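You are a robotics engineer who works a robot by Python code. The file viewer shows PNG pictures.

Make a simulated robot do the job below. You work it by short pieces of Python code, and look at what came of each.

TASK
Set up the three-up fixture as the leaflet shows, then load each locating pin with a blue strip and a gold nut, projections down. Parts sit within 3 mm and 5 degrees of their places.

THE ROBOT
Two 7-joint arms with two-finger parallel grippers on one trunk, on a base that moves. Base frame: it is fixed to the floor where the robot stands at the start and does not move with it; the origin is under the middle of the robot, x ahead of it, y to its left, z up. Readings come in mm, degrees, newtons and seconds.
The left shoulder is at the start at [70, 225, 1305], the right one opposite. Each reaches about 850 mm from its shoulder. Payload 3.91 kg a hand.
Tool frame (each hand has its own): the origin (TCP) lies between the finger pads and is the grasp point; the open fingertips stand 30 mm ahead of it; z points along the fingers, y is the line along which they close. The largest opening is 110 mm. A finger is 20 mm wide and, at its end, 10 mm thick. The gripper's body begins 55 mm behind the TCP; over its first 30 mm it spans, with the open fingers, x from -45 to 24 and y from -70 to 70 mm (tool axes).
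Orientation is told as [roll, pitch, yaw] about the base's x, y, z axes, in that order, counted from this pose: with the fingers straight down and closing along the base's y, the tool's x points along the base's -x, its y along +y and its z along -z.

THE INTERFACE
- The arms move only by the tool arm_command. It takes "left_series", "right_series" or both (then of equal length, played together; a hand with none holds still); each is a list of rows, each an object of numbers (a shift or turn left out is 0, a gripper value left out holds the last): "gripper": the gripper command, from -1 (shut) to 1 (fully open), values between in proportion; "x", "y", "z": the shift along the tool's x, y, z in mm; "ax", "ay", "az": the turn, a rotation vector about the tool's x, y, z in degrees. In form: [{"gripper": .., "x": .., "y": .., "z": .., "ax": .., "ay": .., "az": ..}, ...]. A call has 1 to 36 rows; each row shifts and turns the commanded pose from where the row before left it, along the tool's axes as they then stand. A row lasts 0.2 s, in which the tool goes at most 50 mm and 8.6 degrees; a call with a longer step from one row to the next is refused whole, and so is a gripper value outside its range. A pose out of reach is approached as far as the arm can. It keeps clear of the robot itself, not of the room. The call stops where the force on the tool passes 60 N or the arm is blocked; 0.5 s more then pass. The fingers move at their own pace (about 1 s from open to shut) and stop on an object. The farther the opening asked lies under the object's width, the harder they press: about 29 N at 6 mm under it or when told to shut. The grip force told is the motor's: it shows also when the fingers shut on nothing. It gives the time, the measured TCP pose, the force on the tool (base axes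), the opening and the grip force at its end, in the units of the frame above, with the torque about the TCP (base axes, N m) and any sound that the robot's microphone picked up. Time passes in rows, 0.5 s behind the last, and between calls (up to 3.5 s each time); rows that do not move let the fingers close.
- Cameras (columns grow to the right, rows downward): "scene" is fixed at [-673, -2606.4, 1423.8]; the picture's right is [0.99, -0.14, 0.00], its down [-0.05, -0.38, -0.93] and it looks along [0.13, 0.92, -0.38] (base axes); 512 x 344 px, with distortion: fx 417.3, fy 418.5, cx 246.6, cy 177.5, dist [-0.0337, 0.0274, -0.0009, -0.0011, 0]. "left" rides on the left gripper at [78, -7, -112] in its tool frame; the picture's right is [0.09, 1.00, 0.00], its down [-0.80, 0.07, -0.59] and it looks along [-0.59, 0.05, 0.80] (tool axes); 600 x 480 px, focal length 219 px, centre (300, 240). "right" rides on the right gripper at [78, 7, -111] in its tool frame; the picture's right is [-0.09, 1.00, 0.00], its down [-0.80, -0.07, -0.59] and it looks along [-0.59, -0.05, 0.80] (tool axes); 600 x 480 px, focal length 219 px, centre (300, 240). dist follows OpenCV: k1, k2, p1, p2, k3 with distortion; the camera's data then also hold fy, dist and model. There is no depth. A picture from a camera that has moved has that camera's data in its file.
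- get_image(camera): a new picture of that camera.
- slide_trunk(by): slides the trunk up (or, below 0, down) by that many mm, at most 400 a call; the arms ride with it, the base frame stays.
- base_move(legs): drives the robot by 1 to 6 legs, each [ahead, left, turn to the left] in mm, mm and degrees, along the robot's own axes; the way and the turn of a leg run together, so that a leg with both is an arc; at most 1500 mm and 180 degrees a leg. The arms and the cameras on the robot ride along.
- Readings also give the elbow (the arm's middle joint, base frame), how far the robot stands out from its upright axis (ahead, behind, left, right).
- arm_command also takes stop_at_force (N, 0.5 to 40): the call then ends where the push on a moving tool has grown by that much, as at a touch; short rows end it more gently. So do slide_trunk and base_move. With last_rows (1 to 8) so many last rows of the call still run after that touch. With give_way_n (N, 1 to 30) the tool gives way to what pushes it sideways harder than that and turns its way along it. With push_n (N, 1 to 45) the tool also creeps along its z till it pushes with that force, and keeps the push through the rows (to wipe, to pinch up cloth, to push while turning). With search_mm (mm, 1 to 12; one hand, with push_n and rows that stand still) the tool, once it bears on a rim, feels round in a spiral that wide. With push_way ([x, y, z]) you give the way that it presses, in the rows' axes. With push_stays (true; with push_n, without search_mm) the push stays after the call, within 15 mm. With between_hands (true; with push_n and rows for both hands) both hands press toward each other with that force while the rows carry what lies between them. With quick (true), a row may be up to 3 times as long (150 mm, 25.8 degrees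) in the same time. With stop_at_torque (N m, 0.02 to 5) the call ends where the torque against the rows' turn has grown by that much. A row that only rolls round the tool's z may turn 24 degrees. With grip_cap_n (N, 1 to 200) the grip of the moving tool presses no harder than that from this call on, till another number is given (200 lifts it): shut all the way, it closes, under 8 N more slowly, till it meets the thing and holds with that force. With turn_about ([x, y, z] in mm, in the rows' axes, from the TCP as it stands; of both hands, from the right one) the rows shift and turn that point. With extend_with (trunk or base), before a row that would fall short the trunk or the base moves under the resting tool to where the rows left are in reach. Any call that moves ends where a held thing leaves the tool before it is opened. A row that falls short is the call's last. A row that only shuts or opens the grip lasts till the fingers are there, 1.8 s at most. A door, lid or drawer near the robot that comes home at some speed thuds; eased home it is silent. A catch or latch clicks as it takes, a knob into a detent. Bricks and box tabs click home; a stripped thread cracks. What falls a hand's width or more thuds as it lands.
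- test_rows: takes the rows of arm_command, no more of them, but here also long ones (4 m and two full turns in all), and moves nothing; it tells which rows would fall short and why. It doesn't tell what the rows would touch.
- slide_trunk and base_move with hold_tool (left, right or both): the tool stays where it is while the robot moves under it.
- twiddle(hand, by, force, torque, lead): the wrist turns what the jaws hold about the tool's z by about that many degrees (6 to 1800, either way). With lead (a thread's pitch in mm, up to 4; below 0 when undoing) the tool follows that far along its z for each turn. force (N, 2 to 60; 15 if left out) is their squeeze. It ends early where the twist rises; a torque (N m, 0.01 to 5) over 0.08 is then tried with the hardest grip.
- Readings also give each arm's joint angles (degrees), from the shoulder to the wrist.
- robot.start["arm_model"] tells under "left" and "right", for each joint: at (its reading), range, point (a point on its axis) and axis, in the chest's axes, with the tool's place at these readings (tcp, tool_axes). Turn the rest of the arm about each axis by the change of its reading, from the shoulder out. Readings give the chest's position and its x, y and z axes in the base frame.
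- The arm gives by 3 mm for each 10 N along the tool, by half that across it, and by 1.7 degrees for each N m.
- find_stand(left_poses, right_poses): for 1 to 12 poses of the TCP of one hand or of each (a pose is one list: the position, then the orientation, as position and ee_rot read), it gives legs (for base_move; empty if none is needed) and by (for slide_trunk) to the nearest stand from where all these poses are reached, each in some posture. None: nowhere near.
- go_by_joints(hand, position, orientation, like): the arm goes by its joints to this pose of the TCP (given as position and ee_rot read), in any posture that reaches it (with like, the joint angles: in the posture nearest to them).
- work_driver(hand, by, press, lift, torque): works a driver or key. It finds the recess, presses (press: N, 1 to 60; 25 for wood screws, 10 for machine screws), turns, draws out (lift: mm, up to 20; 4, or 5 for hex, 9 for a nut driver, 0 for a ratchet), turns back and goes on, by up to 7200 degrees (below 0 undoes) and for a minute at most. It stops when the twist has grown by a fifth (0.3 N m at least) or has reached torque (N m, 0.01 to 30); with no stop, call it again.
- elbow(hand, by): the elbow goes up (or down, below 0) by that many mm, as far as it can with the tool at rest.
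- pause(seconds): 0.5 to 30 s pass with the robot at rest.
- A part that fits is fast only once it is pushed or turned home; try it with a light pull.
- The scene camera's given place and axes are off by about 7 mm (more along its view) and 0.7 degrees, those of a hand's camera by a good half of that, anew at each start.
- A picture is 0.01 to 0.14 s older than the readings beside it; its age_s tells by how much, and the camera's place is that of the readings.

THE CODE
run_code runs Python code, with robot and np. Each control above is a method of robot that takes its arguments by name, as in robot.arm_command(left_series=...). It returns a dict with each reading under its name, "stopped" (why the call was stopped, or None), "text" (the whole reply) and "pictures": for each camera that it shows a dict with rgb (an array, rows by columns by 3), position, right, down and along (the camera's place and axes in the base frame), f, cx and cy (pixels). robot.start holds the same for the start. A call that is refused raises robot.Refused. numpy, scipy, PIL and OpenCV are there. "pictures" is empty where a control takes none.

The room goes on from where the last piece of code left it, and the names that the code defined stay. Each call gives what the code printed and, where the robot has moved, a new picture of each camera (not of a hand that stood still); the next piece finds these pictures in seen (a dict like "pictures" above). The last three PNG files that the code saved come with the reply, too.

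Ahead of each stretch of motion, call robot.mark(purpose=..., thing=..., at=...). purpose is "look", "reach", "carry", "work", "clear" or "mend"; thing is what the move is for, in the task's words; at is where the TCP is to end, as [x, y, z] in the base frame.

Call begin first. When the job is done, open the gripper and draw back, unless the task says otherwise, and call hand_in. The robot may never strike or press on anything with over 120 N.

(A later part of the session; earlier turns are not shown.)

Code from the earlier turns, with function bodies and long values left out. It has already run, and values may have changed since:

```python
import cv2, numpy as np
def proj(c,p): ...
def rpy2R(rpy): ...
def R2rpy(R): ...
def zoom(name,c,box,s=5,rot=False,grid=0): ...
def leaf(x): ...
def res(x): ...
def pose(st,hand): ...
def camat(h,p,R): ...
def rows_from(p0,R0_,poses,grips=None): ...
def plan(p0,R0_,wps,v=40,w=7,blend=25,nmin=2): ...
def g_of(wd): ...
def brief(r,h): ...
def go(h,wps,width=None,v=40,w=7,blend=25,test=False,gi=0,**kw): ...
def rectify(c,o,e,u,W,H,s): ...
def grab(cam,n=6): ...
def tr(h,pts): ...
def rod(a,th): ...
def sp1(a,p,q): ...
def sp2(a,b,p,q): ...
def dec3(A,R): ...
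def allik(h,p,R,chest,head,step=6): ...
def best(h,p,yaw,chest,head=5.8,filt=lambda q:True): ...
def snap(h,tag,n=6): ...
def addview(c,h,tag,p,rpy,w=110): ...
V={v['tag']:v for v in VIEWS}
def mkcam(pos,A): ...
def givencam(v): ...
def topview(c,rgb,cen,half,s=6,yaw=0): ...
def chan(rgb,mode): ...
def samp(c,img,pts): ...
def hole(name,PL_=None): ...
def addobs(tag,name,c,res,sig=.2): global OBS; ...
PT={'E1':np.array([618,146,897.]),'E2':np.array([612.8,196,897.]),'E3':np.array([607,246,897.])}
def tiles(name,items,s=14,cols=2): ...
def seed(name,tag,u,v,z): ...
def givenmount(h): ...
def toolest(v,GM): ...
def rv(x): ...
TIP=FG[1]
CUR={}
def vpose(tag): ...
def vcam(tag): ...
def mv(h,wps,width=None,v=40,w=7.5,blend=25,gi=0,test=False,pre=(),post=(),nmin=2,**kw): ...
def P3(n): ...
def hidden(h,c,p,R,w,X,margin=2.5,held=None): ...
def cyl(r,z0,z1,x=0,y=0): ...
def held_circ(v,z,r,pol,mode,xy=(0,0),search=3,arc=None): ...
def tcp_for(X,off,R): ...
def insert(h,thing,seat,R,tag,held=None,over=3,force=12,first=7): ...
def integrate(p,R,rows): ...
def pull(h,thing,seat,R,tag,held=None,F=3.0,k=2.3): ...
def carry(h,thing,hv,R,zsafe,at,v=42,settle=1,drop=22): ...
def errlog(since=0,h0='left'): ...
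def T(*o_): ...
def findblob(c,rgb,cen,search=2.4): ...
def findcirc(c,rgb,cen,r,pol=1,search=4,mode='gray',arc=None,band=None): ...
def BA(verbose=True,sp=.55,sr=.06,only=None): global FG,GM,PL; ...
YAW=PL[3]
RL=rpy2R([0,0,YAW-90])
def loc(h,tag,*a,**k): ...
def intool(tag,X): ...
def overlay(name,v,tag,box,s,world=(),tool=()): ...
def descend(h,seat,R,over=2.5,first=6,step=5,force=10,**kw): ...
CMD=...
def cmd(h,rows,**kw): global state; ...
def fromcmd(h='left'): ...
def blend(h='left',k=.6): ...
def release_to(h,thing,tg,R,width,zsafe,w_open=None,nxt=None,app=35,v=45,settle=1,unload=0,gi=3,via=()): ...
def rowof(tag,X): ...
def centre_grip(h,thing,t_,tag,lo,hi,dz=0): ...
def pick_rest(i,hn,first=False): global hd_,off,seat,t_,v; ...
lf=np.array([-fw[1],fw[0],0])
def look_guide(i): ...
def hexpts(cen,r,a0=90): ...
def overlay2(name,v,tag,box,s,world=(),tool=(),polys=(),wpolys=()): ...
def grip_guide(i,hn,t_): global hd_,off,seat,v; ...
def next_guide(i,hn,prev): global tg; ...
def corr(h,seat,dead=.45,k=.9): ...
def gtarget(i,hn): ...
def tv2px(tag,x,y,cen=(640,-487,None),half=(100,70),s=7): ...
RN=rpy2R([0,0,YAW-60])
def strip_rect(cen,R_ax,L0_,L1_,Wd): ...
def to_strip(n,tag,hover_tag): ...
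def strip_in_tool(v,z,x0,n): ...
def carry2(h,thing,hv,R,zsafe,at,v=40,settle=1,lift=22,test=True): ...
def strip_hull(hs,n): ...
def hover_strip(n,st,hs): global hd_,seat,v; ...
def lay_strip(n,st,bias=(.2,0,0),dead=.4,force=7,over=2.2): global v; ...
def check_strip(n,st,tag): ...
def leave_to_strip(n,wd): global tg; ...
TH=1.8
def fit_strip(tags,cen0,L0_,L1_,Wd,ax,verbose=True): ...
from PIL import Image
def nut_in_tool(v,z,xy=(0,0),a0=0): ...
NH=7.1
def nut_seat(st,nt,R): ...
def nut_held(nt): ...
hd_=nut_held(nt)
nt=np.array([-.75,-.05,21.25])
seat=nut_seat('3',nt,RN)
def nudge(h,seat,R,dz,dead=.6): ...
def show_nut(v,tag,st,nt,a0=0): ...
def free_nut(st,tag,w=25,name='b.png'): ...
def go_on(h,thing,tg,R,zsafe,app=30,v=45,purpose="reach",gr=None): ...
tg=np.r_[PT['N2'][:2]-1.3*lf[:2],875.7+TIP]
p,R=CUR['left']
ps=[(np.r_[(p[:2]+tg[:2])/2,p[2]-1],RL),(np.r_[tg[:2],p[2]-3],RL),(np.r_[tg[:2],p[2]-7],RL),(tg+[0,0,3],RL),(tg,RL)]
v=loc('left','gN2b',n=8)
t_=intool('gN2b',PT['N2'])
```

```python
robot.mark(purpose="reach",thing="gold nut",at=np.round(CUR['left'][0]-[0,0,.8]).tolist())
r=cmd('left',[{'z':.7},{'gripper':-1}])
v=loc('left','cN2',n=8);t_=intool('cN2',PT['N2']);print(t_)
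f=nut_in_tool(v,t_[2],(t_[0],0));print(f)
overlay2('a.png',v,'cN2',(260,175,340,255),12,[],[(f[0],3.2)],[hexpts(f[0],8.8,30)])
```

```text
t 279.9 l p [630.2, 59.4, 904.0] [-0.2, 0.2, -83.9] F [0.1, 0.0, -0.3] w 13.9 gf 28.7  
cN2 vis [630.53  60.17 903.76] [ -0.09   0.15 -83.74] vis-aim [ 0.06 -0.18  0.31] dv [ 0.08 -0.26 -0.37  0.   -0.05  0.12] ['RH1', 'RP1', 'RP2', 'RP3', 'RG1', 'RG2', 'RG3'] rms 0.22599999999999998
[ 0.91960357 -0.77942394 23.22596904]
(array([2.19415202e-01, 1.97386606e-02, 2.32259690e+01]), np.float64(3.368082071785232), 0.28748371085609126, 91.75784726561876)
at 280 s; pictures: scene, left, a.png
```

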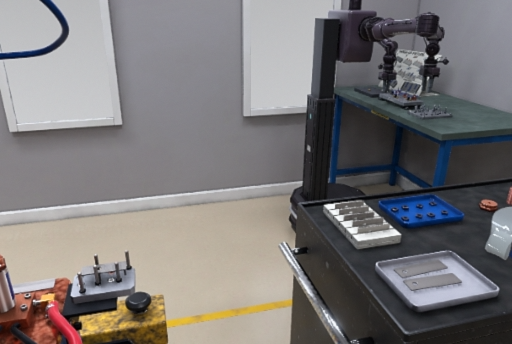

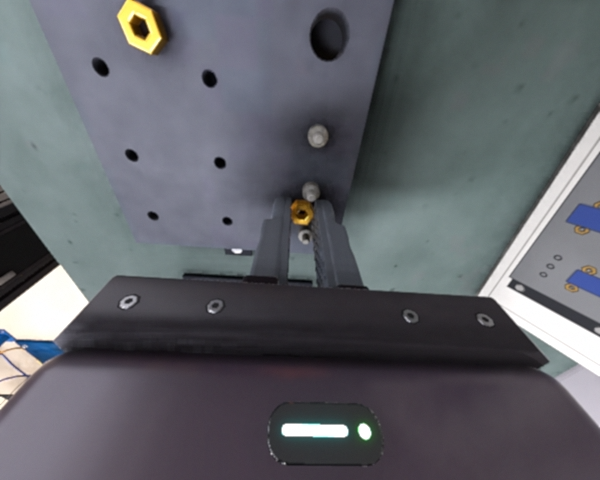

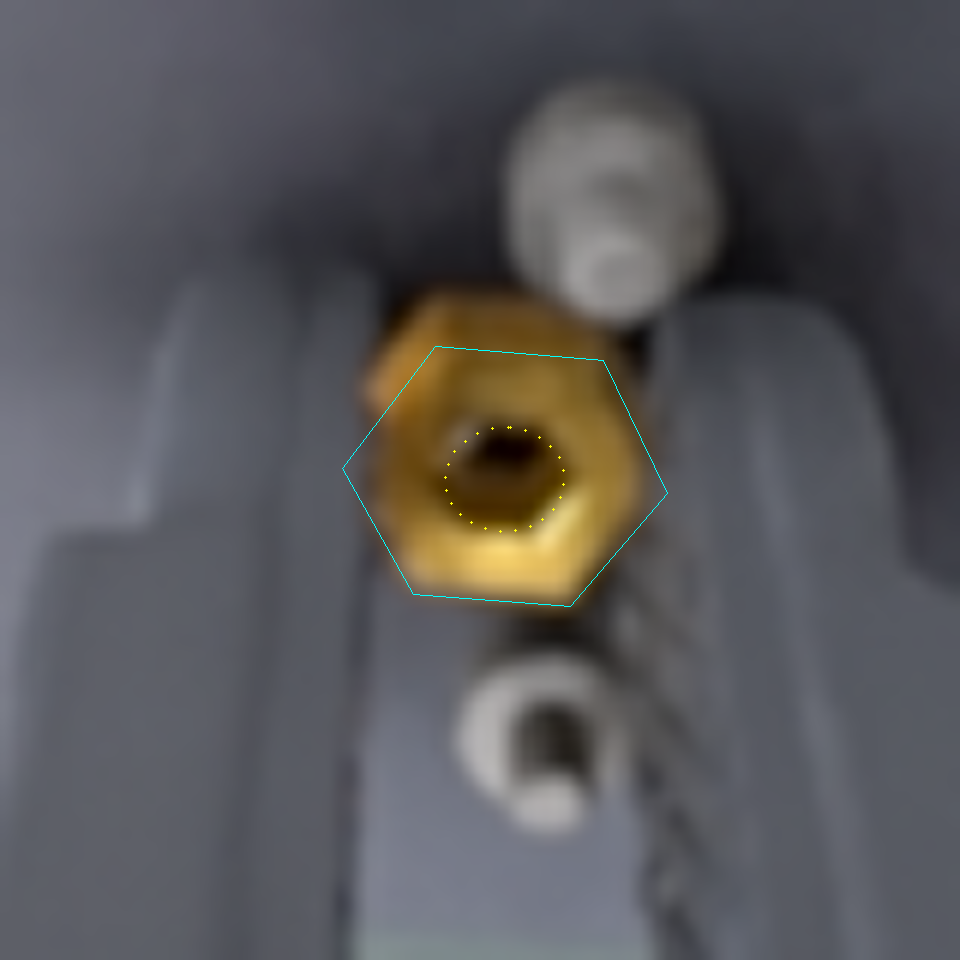

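```python
nt=np.array([f[0][0],f[0][1],23.2]);seat=nut_seat('2',nt,RL);hd_=nut_held(nt)
robot.mark(purpose="carry",thing="gold nut",at=np.round(seat).tolist())
r=cmd('left',[{'z':-4},{'z':-8},{'z':-8}])
v=loc('left','lN2',n=8,held=hd_)
f2=nut_in_tool(v,nt[2],nt[:2]);print(f2)
overlay2('a.png',v,'lN2',(260,175,340,255),12,[],[(nt,3.2)],[hexpts(nt,8.8,30)])
```

```text
t 281.6 l p [631.1, 58.2, 923.8] [-0.1, 0.2, -83.8] F [0.3, 0.2, 0.7] w 13.8 gf 29.2  
lN2 vis [631.52  58.24 923.06] [ -0.09   0.19 -83.75] vis-aim [ 0.99 -1.93 19.3 ] dv [ 0.32  0.31 -0.39  0.01 -0.02  0.06] ['RH1', 'RP1', 'RP2', 'RP3', 'RG1', 'RG2', 'RG3'] rms 0.134
(array([ 0.59580131, -0.35640127, 23.2       ]), np.float64(3.651442604709114), 0.10646585615207242, 63.16760915459939)
at 282 s; pictures: scene, left, a.png
```

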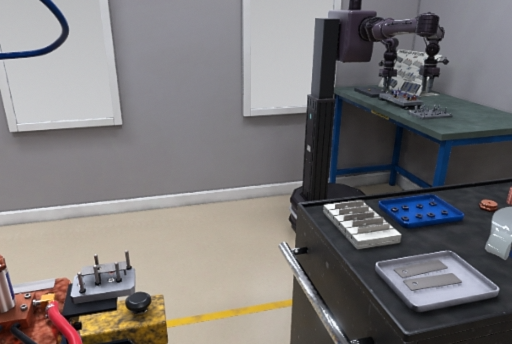

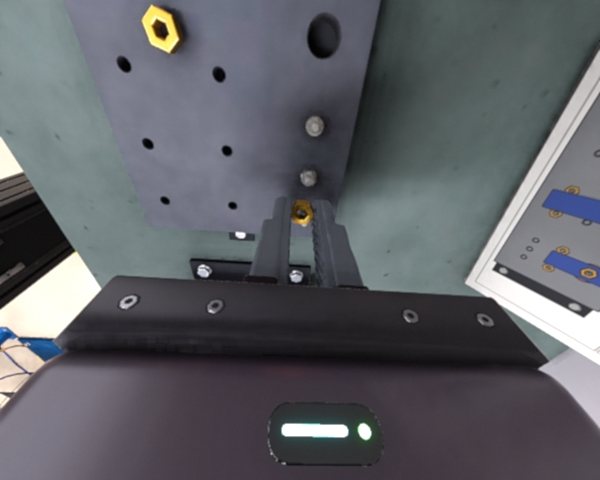

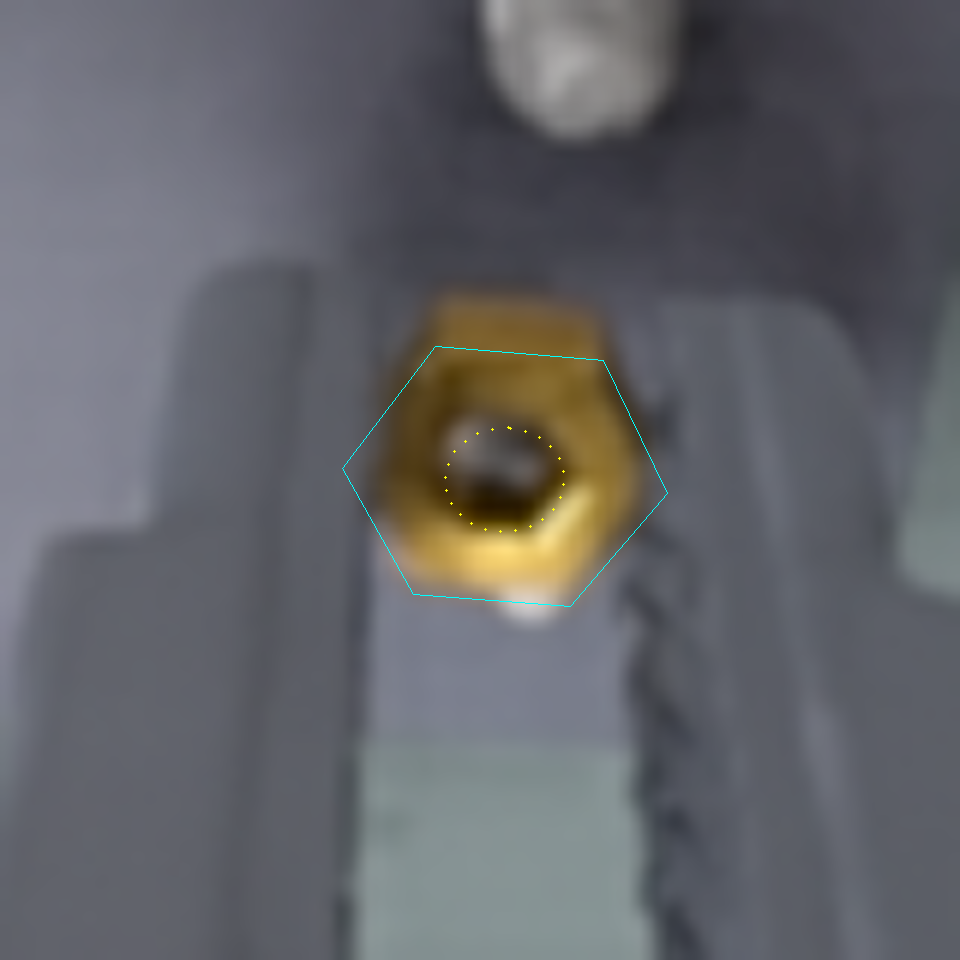

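```python
nt=np.array([.5,-.15,23.2]);seat=nut_seat('2',nt,RL);hd_=nut_held(nt);print(seat)
hv=seat+[0,0,27.5]+np.array([1.5,-1.2,0])
robot.mark(purpose="carry",thing="gold nut",at=np.round(seat).tolist())
p,R=CMD['left']
ps=plan(p,R,[(np.r_[p[:2],997],R),(np.r_[hv[:2],997],RL),(hv+[0,0,6],RL)],40,7.5,22)+[(hv+[0,0,2],RL),(hv,RL)]
rows=rows_from(p,R,ps)+[{}]
t=robot.test_rows(left_series=rows)['text'];print(len(rows),t);assert 'every row' in t
r=cmd('left',rows);CUR['left']=CMD['left']
v=loc('left','hN2',held=hd_,n=8);print(CUR['left'][0]-seat)
show_nut(v,'hN2','2',nt,30)
```

```text
[ 646.96670284 -182.60525578  945.64580105]
13 every row is in reach
t 285.0 l p [646.8, -182.2, 972.3] [0.0, -0.6, -83.7] F [-0.3, 0.5, -0.2] w 13.8 gf 28.7  
hN2 vis [ 647.71 -182.14  972.05] [ -0.    -0.63 -83.71] vis-aim [-0.75  1.67 -1.09] dv [-0.15  0.   -0.23  0.01 -0.   -0.01] ['a2l', 'b1m', 'b1r', 'b3l'] rms 0.066
[ 0.74694345  0.46759098 26.40516575]
at 285 s; pictures: scene, left, a.png
```

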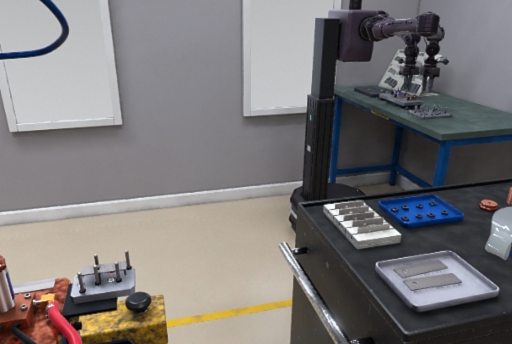

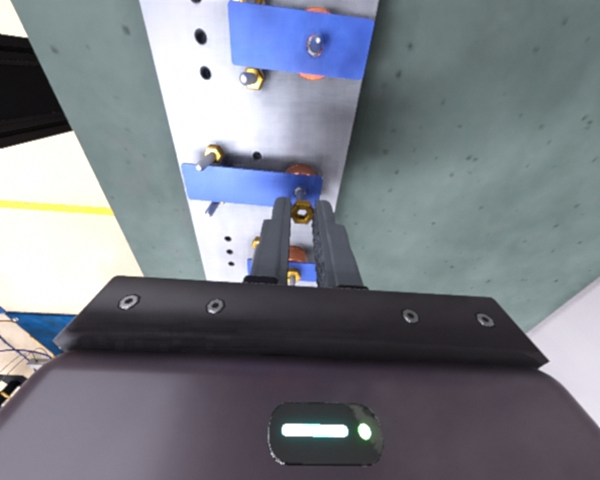

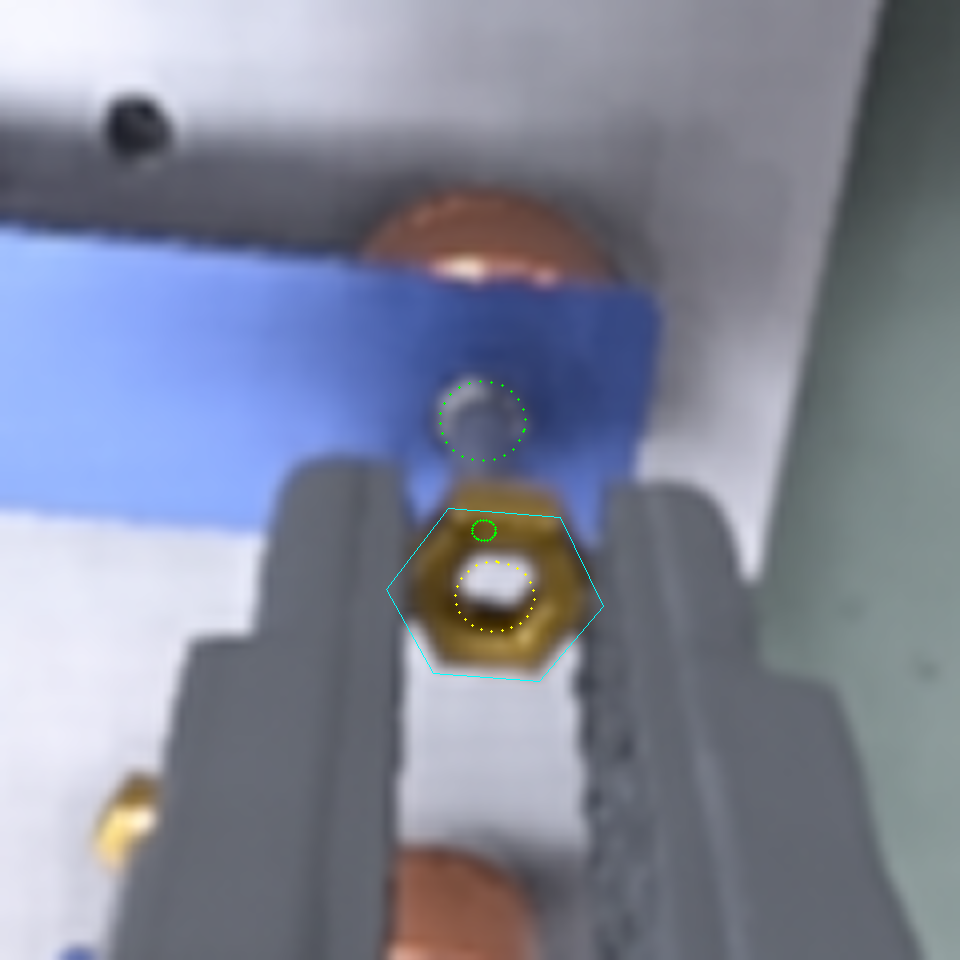

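```python
corr('left',seat,.45)
r=descend('left',seat,RL,over=2,first=3,step=4,force=6)
v=loc('left','iN2',held=hd_,n=8);print(CUR['left'][0]-seat)
show_nut(v,'iN2','2',nt,30)
```

```text
corr [-0.75 -0.47] -> [-0.33 -0.21]
t 287.1 l p [647.3, -183.3, 945.4] [0.2, 0.2, -83.3] F [0.9, -2.8, 1.1] w 13.8 gf 29.0  
iN2 vis [ 646.65 -182.12  945.8 ] [  0.18   0.2  -83.4 ] vis-aim [-0.65  1.18  0.4 ] dv [-0.03  0.5  -0.02  0.01 -0.   -0.04] ['a2l', 'b1m', 'b1r', 'b3l'] rms 0.044000000000000004
[-0.3198128   0.48726024  0.15626114]
at 287 s; pictures: scene, left, a.png
```

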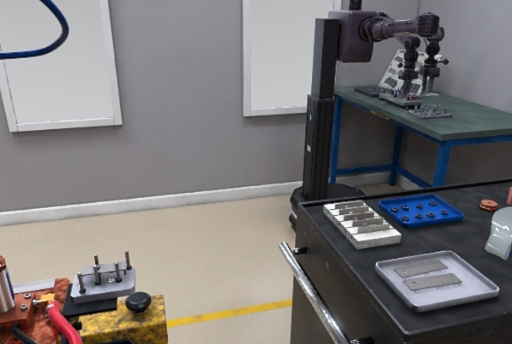

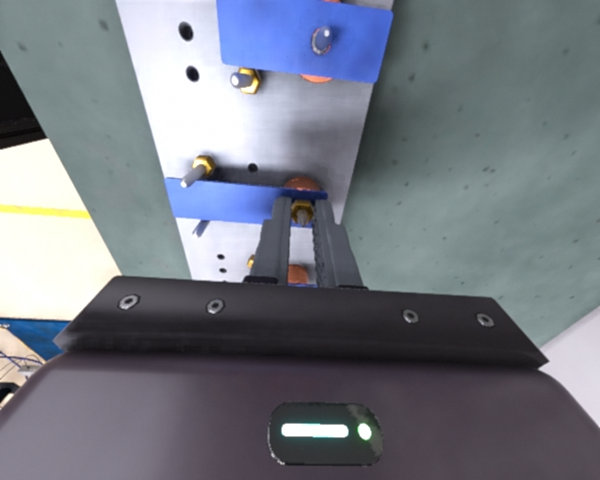

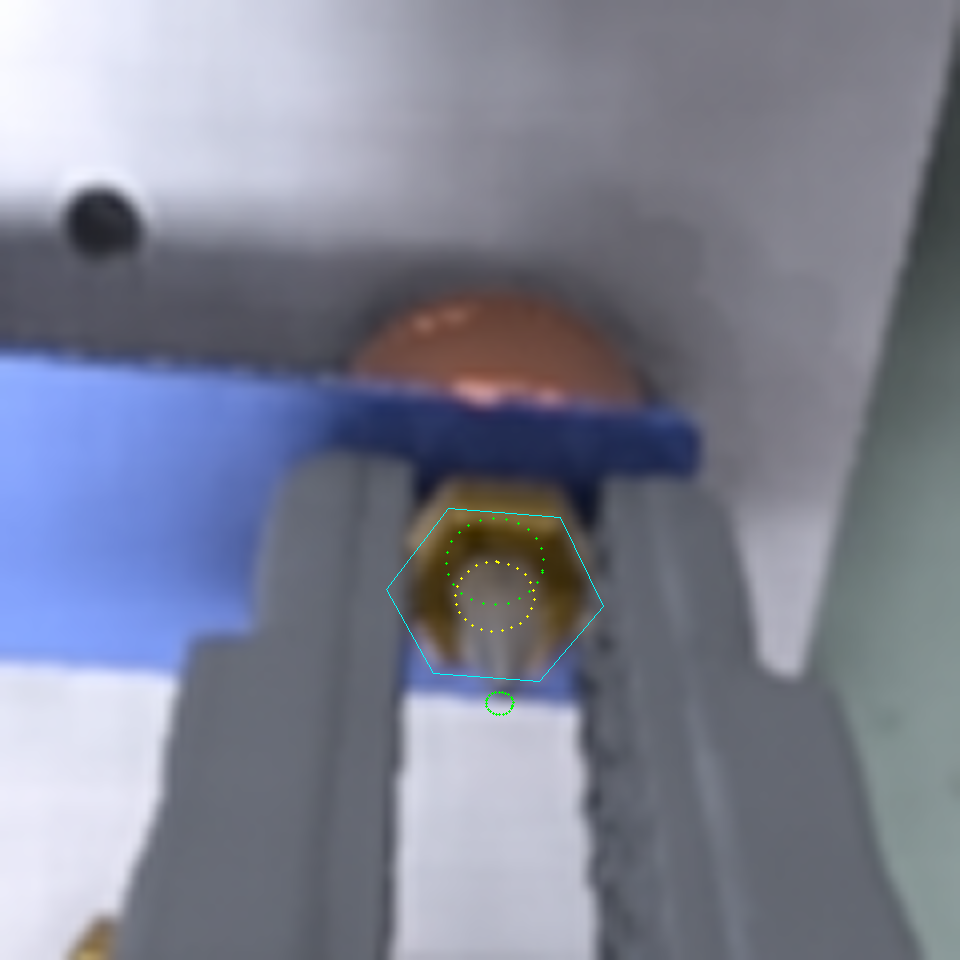

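```python
free_nut('2','oN2',w=26)
ims=[]
for tag in['gN3b','gN2','gN2b','lN2']:
    s=12;a=topview(vcam(tag),V[tag]['rgb'],PT['N1'],14,s,0).copy()
    P_=np.array(hexpts([0,0,0],8.8,-73.5));uv=np.stack([(14-P_[:,1])*s,(14-P_[:,0])*s],-1)
    cv2.polylines(a,[uv.round().astype(np.int32)],False,(255,0,255),1);ims.append(a)
Image.fromarray(np.hstack(ims)).save('a.png')
```

```text
t 287.8 l p [644.9, -181.0, 943.4] [0.1, 0.3, -83.3] F [0.5, -0.1, -0.4] w 25.9 gf 0.0  
oN2 vis [ 645.89 -181.34  945.  ] [  0.13   0.32 -83.35] vis-aim [-0.75  0.78 -0.8 ] dv [ 0.3   0.01  0.67  0.    0.   -0.01] ['a2l', 'b1m', 'b1r'] rms 0.06999999999999999
at 288 s; pictures: scene, left, b.png, a.png
```

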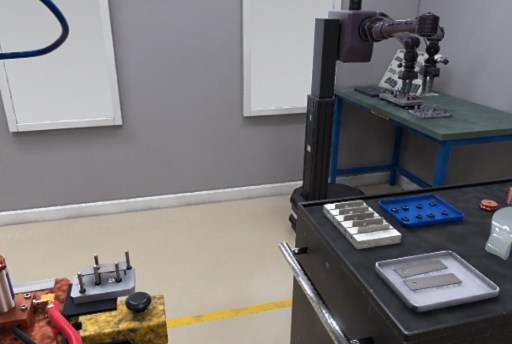

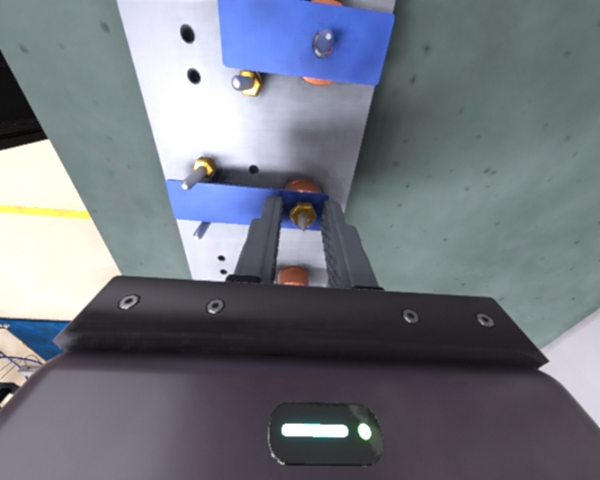

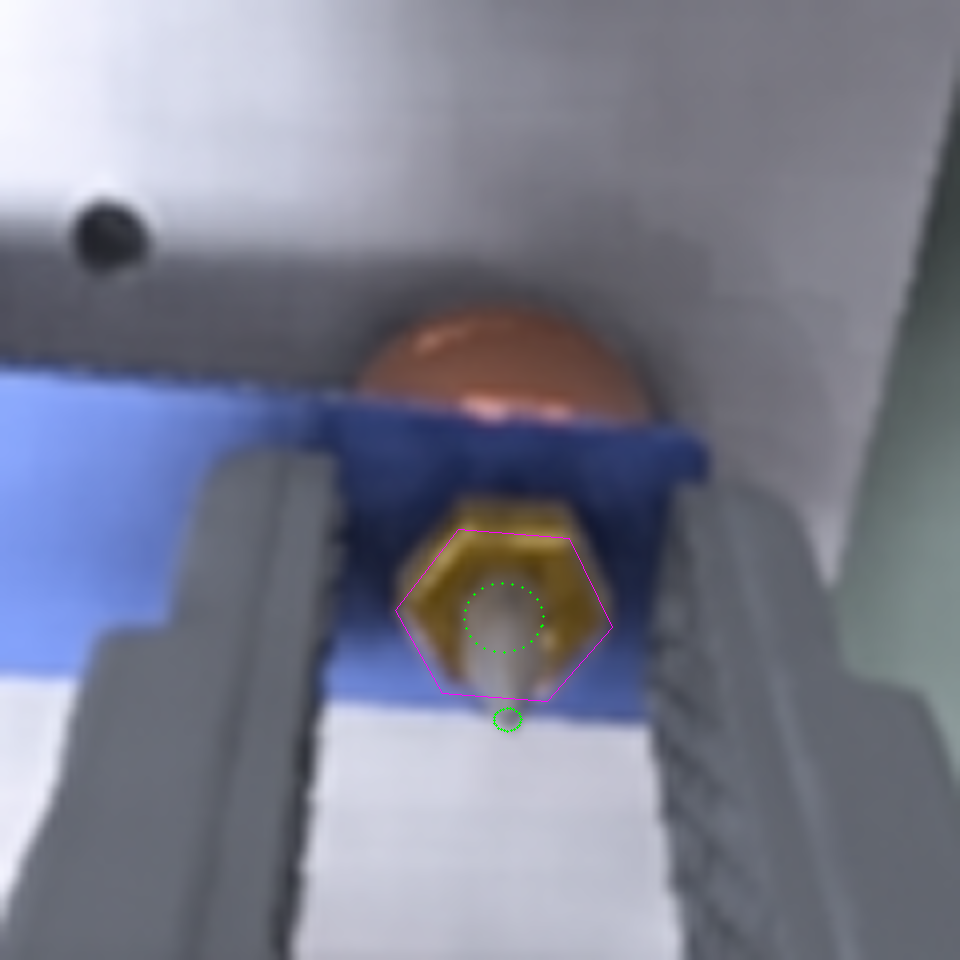

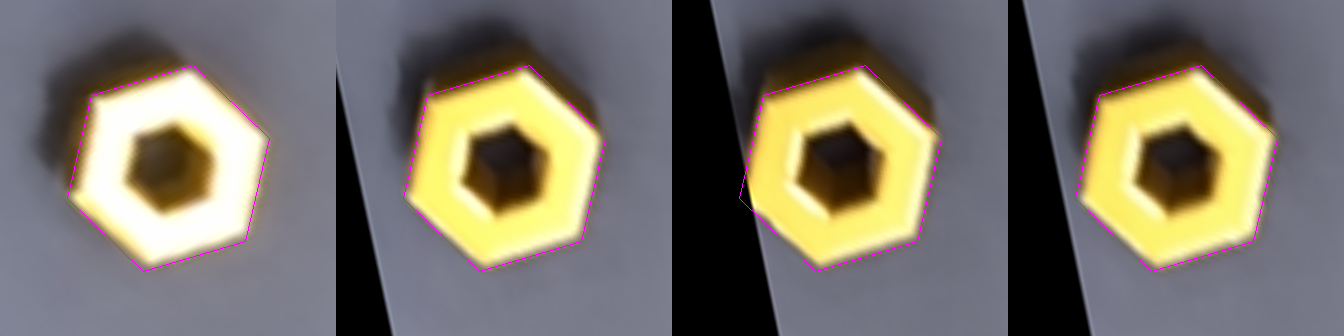

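```python
RN1=rpy2R([0,0,-73.5]) if np.allclose(rpy2R([0,0,-53.55]),RN,atol=.01) else None
tg=np.r_[PT['N1'][:2],886.5+TIP]
r=go_on('left','gold nut',tg+[2,-.7,2],RN1,992)
v=loc('left','gN1',n=8);t_=intool('gN1',PT['N1']);print(CUR['left'][0]-tg,t_)
overlay2('a.png',v,'gN1',(240,140,360,260),8,[(PT['N1'],3.2)],wpolys=[hexpts(PT['N1'],8.8,-73.5)])
```

```text
t 292.1 l p [546.6, 132.9, 911.1] [-0.1, -0.5, -73.5] F [0.7, 0.4, -0.2] w 25.9 gf 0.0  
gN1 vis [546.86 133.26 911.48] [ -0.13  -0.41 -73.52] vis-aim [-2.47  0.88 -4.29] dv [-0.17  0.57  0.36 -0.02  0.07 -0.  ] ['RH1', 'RH2', 'RH3', 'RP2', 'RB1', 'RB2', 'RB3', 'RG4', 'RG5'] rms 0.18200000000000002
[-0.47131299  0.18124666 -2.2924139 ] [-0.08364256  0.47155448 30.96960329]
at 292 s; pictures: scene, left, a.png
```

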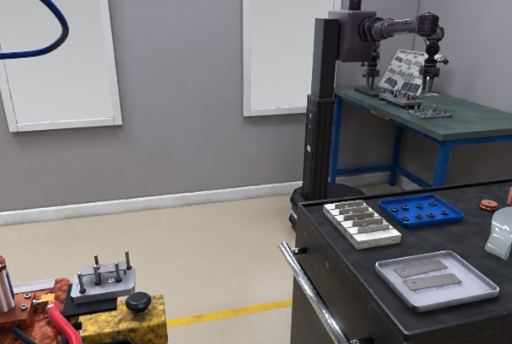

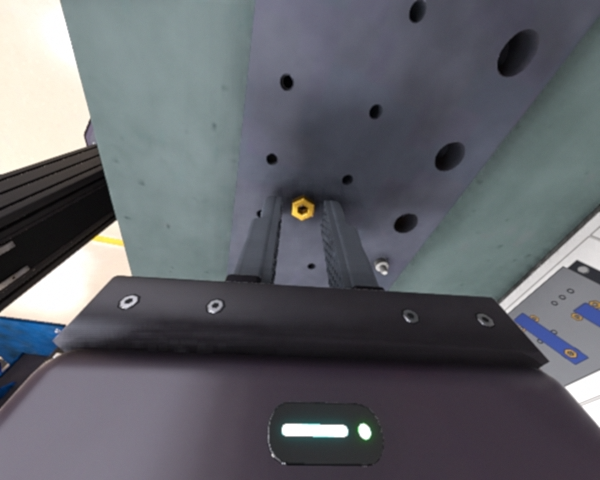

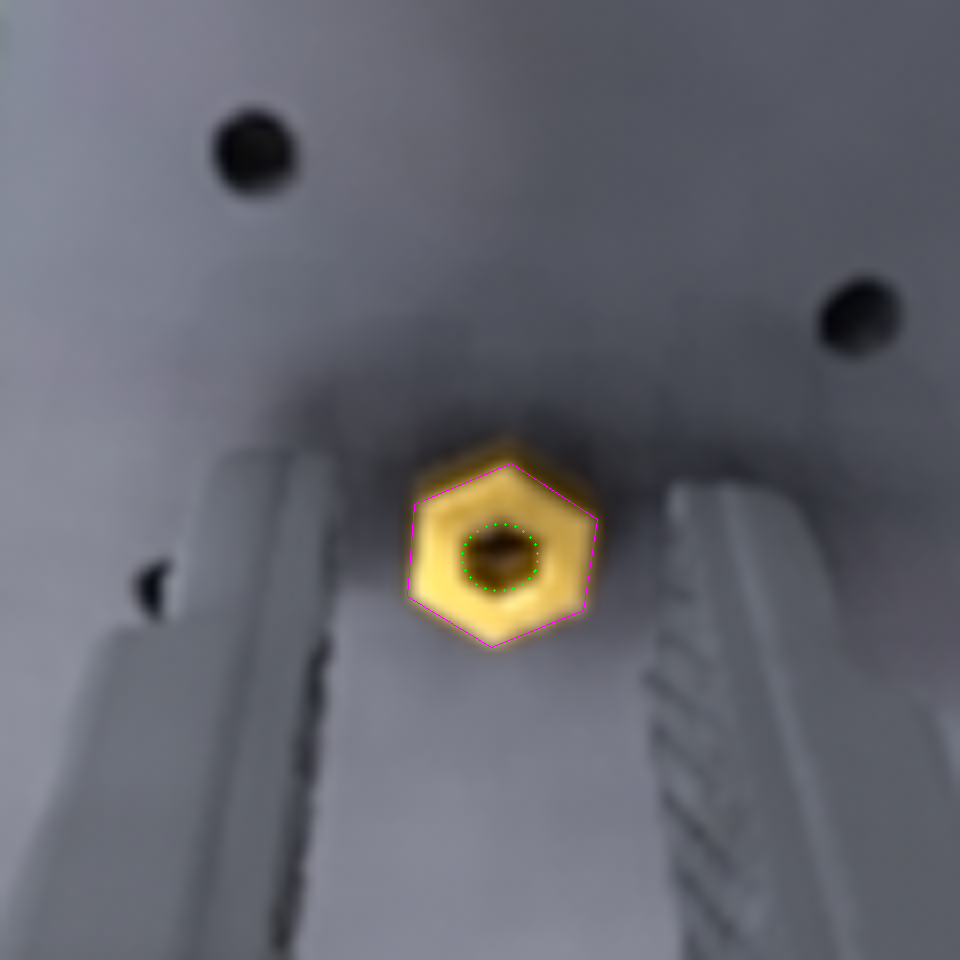

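```python
tg=np.r_[PT['N1'][:2],875.6+TIP]
robot.mark(purpose="reach",thing="gold nut",at=np.round(tg).tolist())
r=cmd('left',[{'z':2.7},{'z':4},{'z':2},{}],stop_at_force=6)
v=loc('left','gN1b',n=8);t_=intool('gN1b',PT['N1']);print(t_)
assert not r['stopped'] and 20.8<t_[2]<23.8 and abs(t_[1])<2 and abs(t_[0])<3
r=cmd('left',[{'gripper':-1}])
v=loc('left','cN1',n=8);t_=intool('cN1',PT['N1']);print(t_)
f=nut_in_tool(v,t_[2],(t_[0],0));print(f)
overlay2('a.png',v,'cN1',(260,175,340,255),12,[],[(f[0],3.2)],[hexpts(f[0],8.8,0)])
```

```text
t 293.1 l p [546.3, 133.5, 902.9] [-0.1, -0.5, -73.5] F [-0.6, -0.3, 0.0] w 25.9 gf 0.1  
gN1b vis [547.19 133.42 903.47] [ -0.13  -0.47 -73.51] vis-aim [ 0.33  0.16 -8.01] dv [ 1.3  -0.04  0.6  -0.    0.04  0.05] ['RH1', 'RH2', 'RH3', 'RB1', 'RB2', 'RB3', 'RG4', 'RG5'] rms 0.18400000000000002
[-0.17902212  0.09308154 22.96484905]
t 293.9 l p [546.1, 134.0, 902.6] [-0.1, -0.5, -73.5] F [-0.3, -0.3, -0.7] w 15.9 gf 29.4  
cN1 vis [547.24 133.58 902.68] [ -0.14  -0.46 -73.5 ] vis-aim [ 0.06  0.16 -0.8 ] dv [ 0.35  0.11 -0.08  0.01  0.04  0.04] ['RH1', 'RH2', 'RH3', 'RB1', 'RB2', 'RB3', 'RG4', 'RG5'] rms 0.15600000000000003
[-3.26668819e-01 -4.49710209e-03  2.21711113e+01]
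(array([-0.79108239,  0.09694792, 22.17111129]), np.float64(3.20075685003896), 0.1519941051182137, 86.2676537078716)
at 294 s; pictures: scene, left, a.png
```

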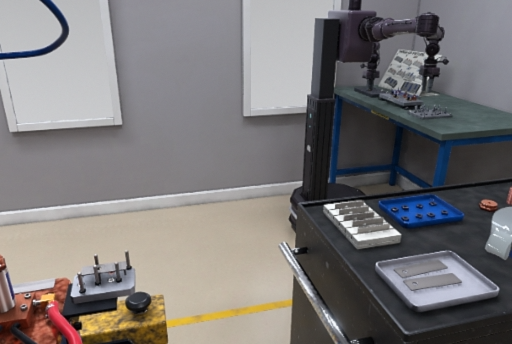

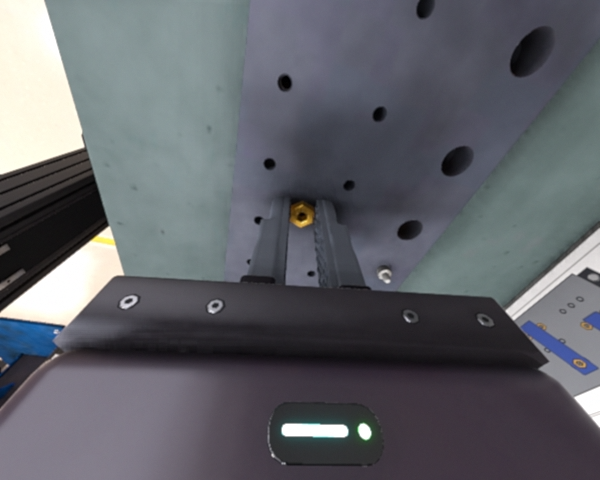

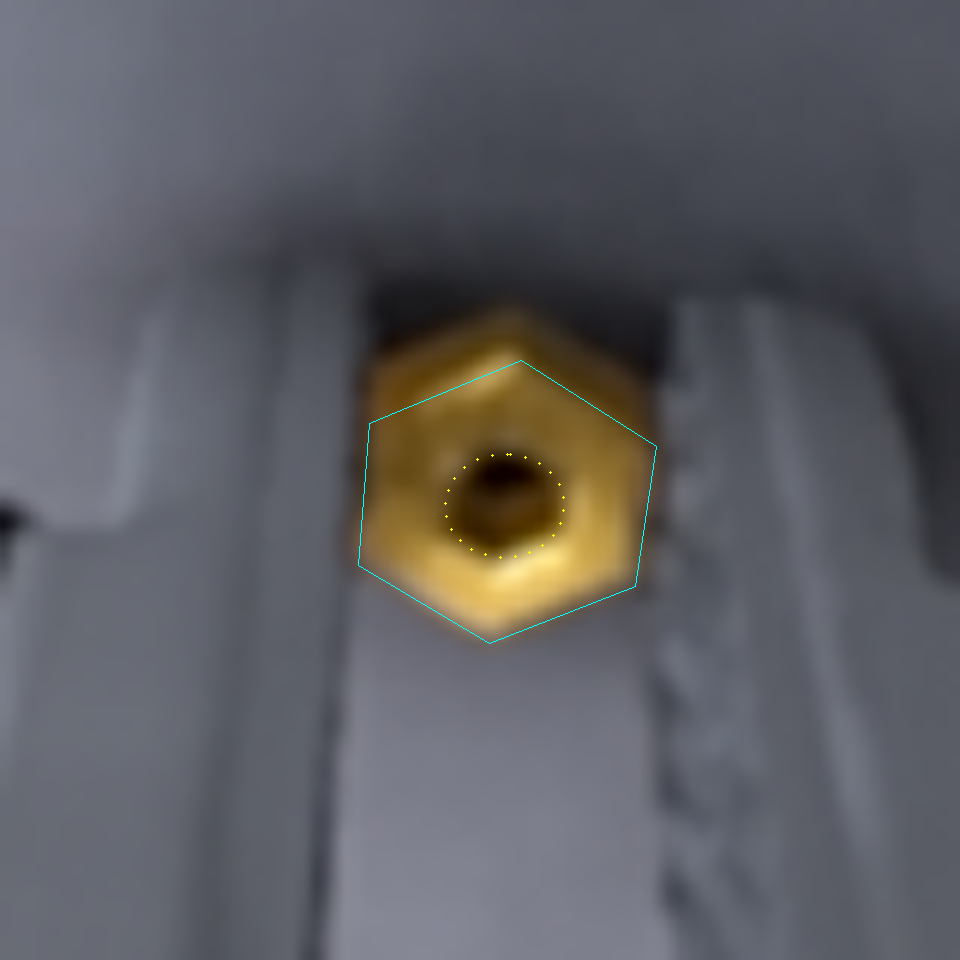

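```python
nt=np.array([-.6,.05,22.17]);seat=nut_seat('1',nt,RN);hd_=nut_held(nt);print(seat)
hv=seat+[0,0,28]+np.array([1.7,-1.7,0])
r=carry2('left','gold nut',hv,RN,997,seat,v=42,lift=18)
v=loc('left','hN1',held=hd_,n=8);print(CUR['left'][0]-seat)
show_nut(v,'hN1','1',nt)
```

```text
[636.82834403 -97.26457636 944.61580105]
t 297.7 l p [636.6, -99.7, 971.5] [-0.2, -0.6, -53.4] F [-0.1, 0.5, 0.0] w 15.9 gf 29.2  
hN1 vis [636.41 -99.06 970.45] [ -0.19  -0.52 -53.41] vis-aim [-2.12 -0.1  -2.17] dv [-0.87  0.57 -0.66  0.02  0.02 -0.01] ['a2l', 'a2m', 'b1l', 'b1m', 'b1r', 'b3l', 'b3m'] rms 0.11000000000000001
[-0.41807765 -1.80031881 25.83042728]
at 298 s; pictures: scene, left, a.png
```

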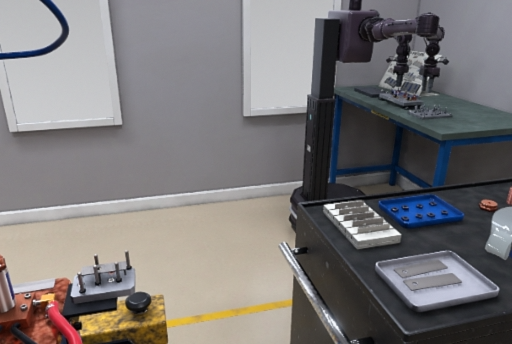

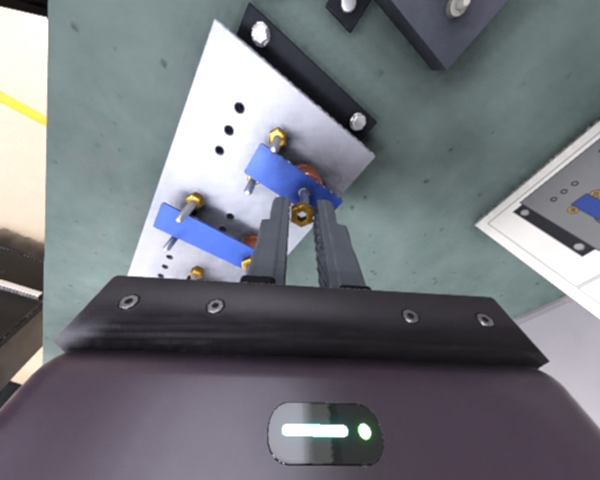

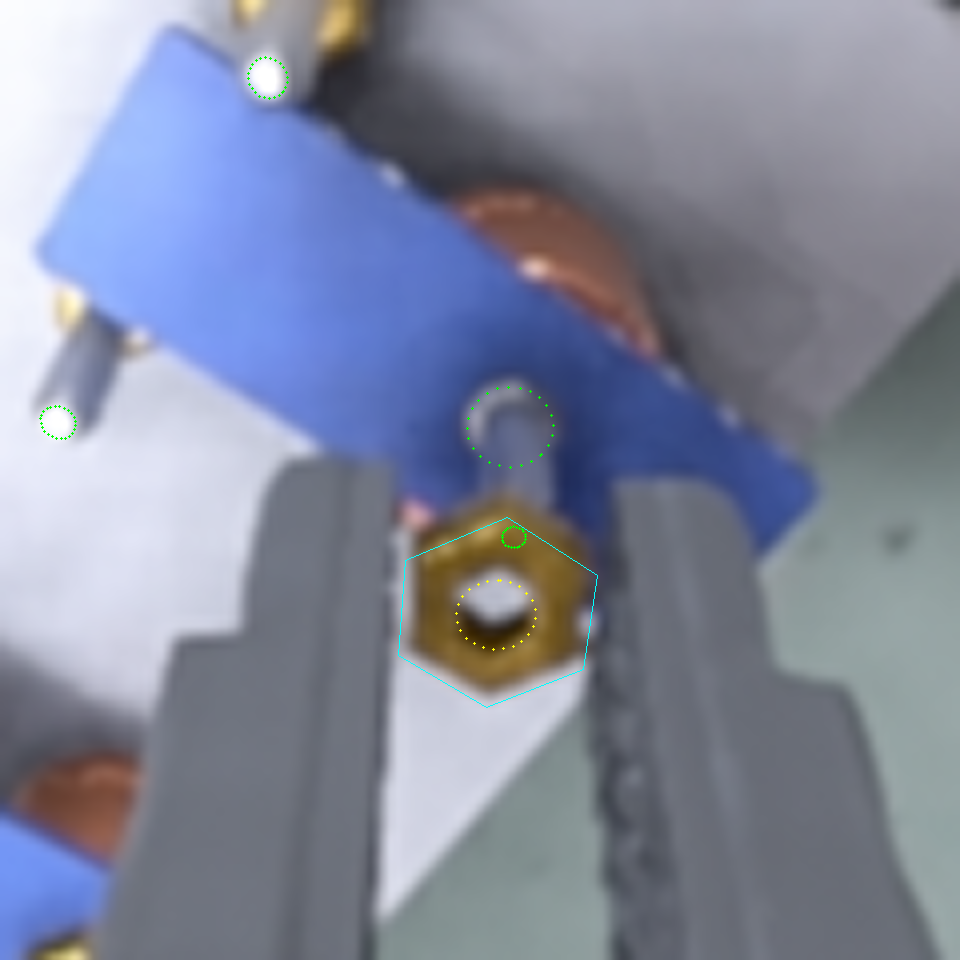

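```python
nt=np.array([-.4,.05,22.17]);seat=nut_seat('1',nt,RN)
nudge('left',seat,RN,1.6,dead=.35)
v=loc('left','hN1b',held=hd_,n=8);e=CUR['left'][0]-seat;print(e)
if np.linalg.norm(e[:2])<1.1:
    corr('left',seat,.45)
    r=descend('left',seat,RN,over=1.5,first=3,step=4,force=6)
    v=loc('left','iN1',held=hd_,n=8);print(CUR['left'][0]-seat)
    show_nut(v,'iN1','1',nt)
else:show_nut(v,'hN1b','1',nt)
```

```text
corr [0.54 1.64] -> [0.39 1.18]
t 298.6 l p [635.9, -96.6, 968.9] [0.2, -0.1, -53.4] F [0.1, -0.1, -0.4] w 15.9 gf 29.1  
hN1b vis [636.02 -96.47 968.78] [ 1.100e-01 -5.000e-02 -5.343e+01] vis-aim [-0.54  2.13 -1.66] dv [-0.76 -0.23  0.24 -0.01  0.02  0.01] ['a2l', 'a2m', 'b1l', 'b1m', 'b1r', 'b3l'] rms 0.06
[-0.92840095  0.95404671 24.16593572]
at 299 s; pictures: scene, a.png
```

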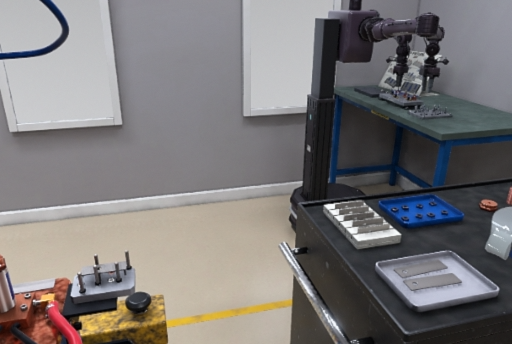

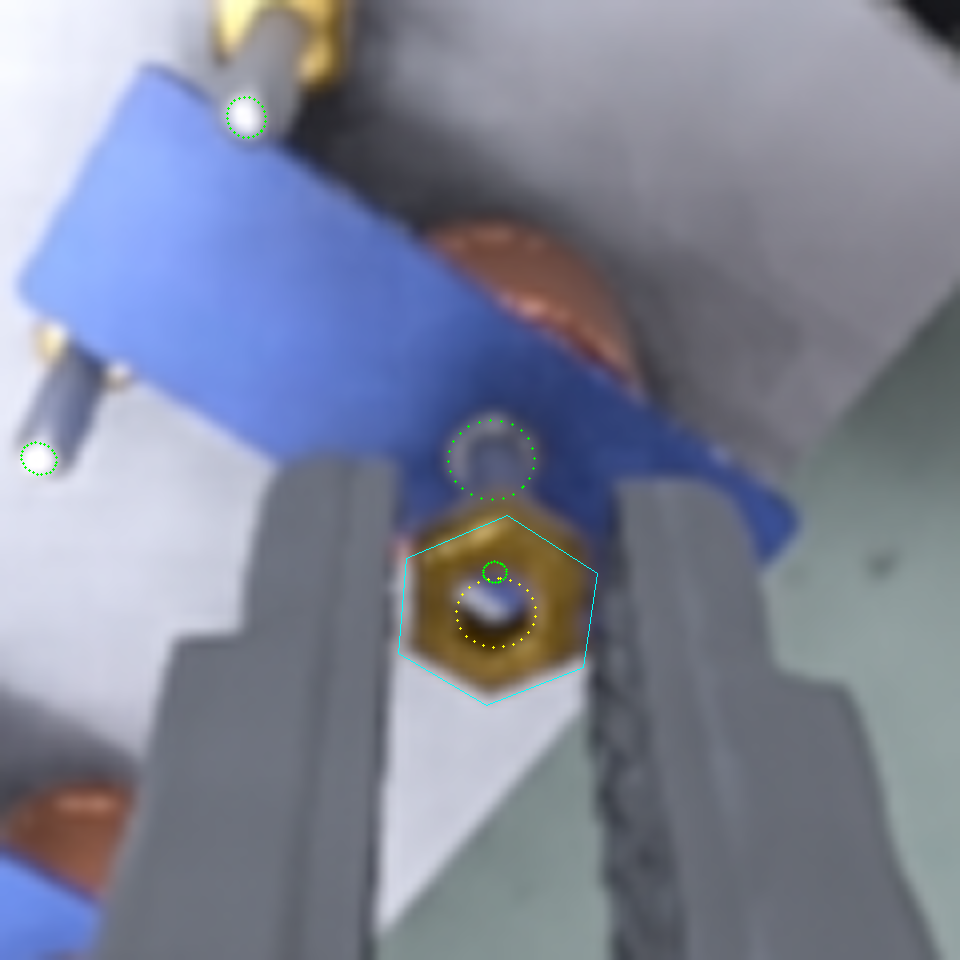

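```python
corr('left',seat,.45)
r=descend('left',seat,RN,over=1.5,first=2.5,step=4,force=6)
v=loc('left','iN1',held=hd_,n=8);print(CUR['left'][0]-seat)
show_nut(v,'iN1','1',nt)
```

```text
corr [ 0.93 -0.95] -> [ 0.55 -0.57]
t 300.5 l p [637.5, -96.2, 945.1] [-0.3, 0.3, -53.5] F [0.5, -2.2, 2.0] w 15.9 gf 28.8  
iN1 vis [637.24 -96.55 944.96] [ -0.31   0.26 -53.51] vis-aim [-0.26 -0.35 -0.14] dv [-0.14  0.33 -0.29  0.01 -0.   -0.01] ['a2l', 'a2m', 'b1l', 'b1m', 'b1r'] rms 0.038000000000000006
[0.28859756 0.87670339 0.34452643]
at 301 s; pictures: scene, left, a.png
```

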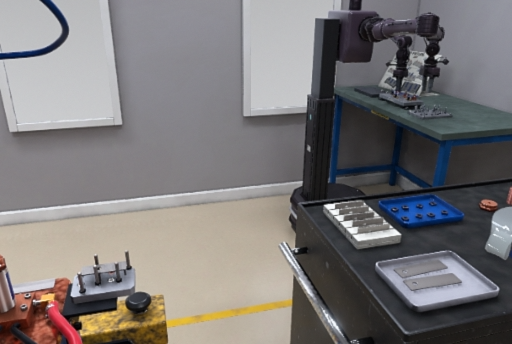

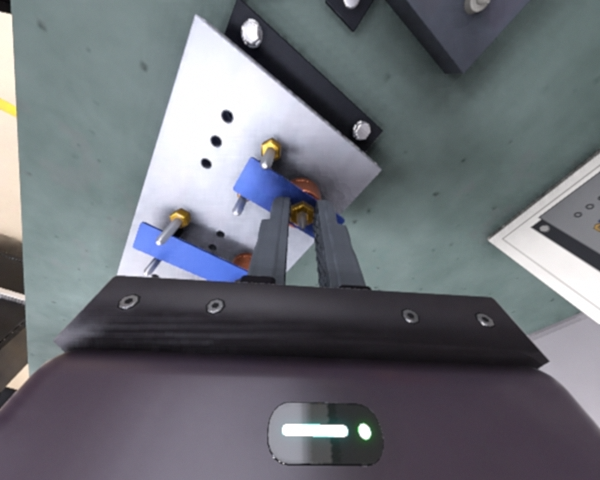

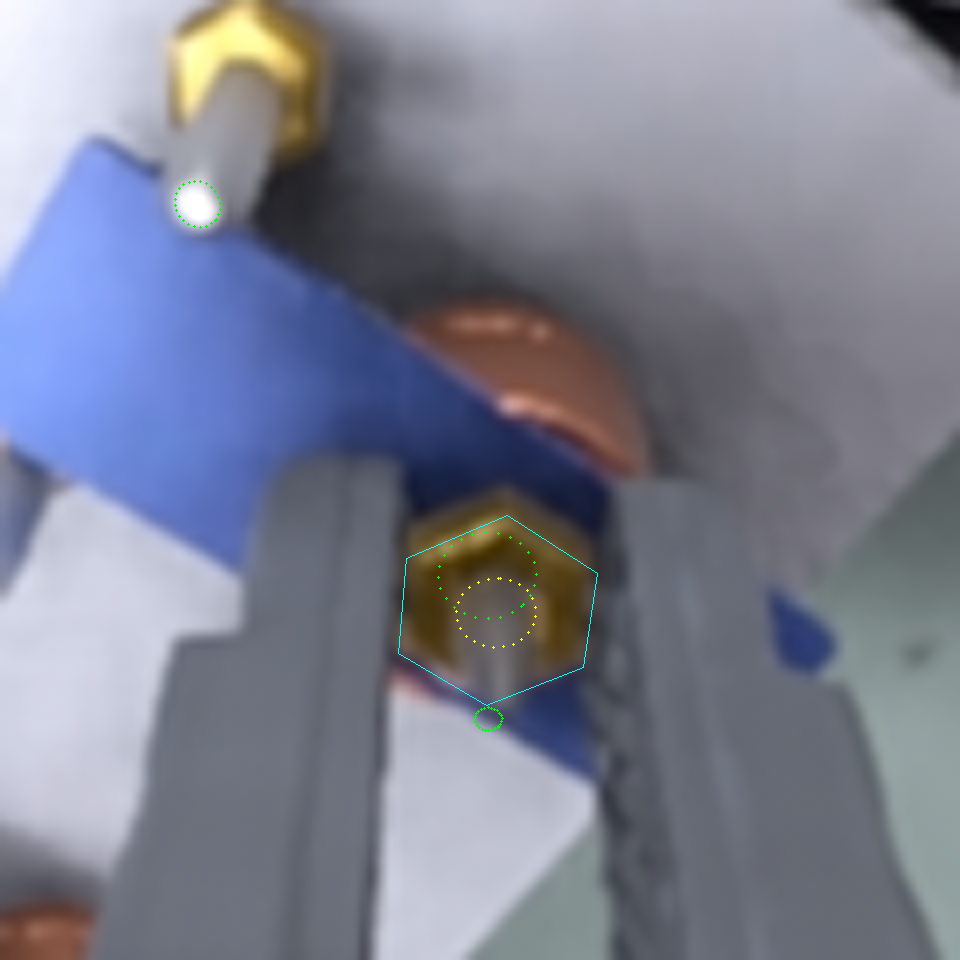

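```python
free_nut('1','oN1',w=26)
pts={'F'+s:PT['F'+s]+[0,0,9] for s in'123'}
for g in['a1','b2','a3']:
    for k in'lr':pts[g+k]=hole(g+k)+[0,0,30]
m=MOUNT['left']
for P_,yw,w in[((600,-60,1050),-20,70),((610,-40,1050),-10,70),((620,-20,1050),0,70),((620,-20,1050),-10,45),((610,-20,1060),-20,45),((600,-20,1060),-20,45)]:
    R=rpy2R([0,0,yw]);p=np.array(P_,float);c=mkcam(p+R@m[0],R@m[1])
    print(P_,yw,w,{k:(int(hidden('left',c,p,R,w,X,10)),*proj(c,X).round().astype(int).tolist()) for k,X in pts.items()})
```

```text
t 302.5 l p [637.4, -96.0, 945.1] [-0.5, 0.3, -53.4] F [-0.2, -0.2, -0.5] w 25.6 gf 0.0  
oN1 vis [637.21 -96.37 944.6 ] [ -0.47   0.31 -53.46] vis-aim [-0.03  0.17 -0.36] dv [-0.3  -0.34  0.1  -0.01  0.   -0.02] ['a2m', 'b1l', 'b1m', 'b1r'] rms 0.044000000000000004
(600, -60, 1050) -20 70 {'F1': (0, 277, 204), 'F2': (1, 214, 227), 'F3': (1, 159, 247), 'a1l': (0, 278, 170), 'a1r': (0, 248, 181), 'b2l': (0, 191, 171), 'b2r': (0, 164, 182), 'a3l': (0, 150, 220), 'a3r': (0, 128, 229)}
(610, -40, 1050) -10 70 {'F1': (1, 251, 193), 'F2': (0, 181, 207), 'F3': (0, 116, 219), 'a1l': (0, 256, 157), 'a1r': (0, 223, 164), 'b2l': (0, 162, 142), 'b2r': (0, 130, 149), 'a3l': (0, 108, 188), 'a3r': (0, 80, 194)}
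(620, -20, 1050) 0 70 {'F1': (0, 225, 174), 'F2': (0, 146, 176), 'F3': (0, 66, 178), 'a1l': (0, 236, 137), 'a1r': (0, 199, 137), 'b2l': (0, 132, 99), 'b2r': (0, 93, 100), 'a3l': (0, 61, 141), 'a3r': (0, 25, 142)}
(620, -20, 1050) -10 45 {'F1': (0, 231, 186), 'F2': (0, 160, 200), 'F3': (0, 94, 213), 'a1l': (0, 234, 149), 'a1r': (0, 201, 156), 'b2l': (0, 137, 132), 'b2r': (0, 104, 140), 'a3l': (0, 85, 181), 'a3r': (0, 57, 187)}
(610, -20, 1060) -20 45 {'F1': (1, 243, 201), 'F2': (0, 184, 223), 'F3': (0, 133, 243), 'a1l': (0, 240, 167), 'a1r': (0, 213, 179), 'b2l': (0, 157, 168), 'b2r': (0, 132, 179), 'a3l': (0, 121, 217), 'a3r': (0, 101, 225)}
(600, -20, 1060) -20 45 {'F1': (1, 246, 208), 'F2': (0, 189, 229), 'F3': (0, 138, 248), 'a1l': (0, 244, 176), 'a1r': (0, 217, 187), 'b2l': (0, 163, 177), 'b2r': (0, 138, 188), 'a3l': (0, 127, 223), 'a3r': (0, 107, 232)}
at 303 s; pictures: scene, left, b.png
```

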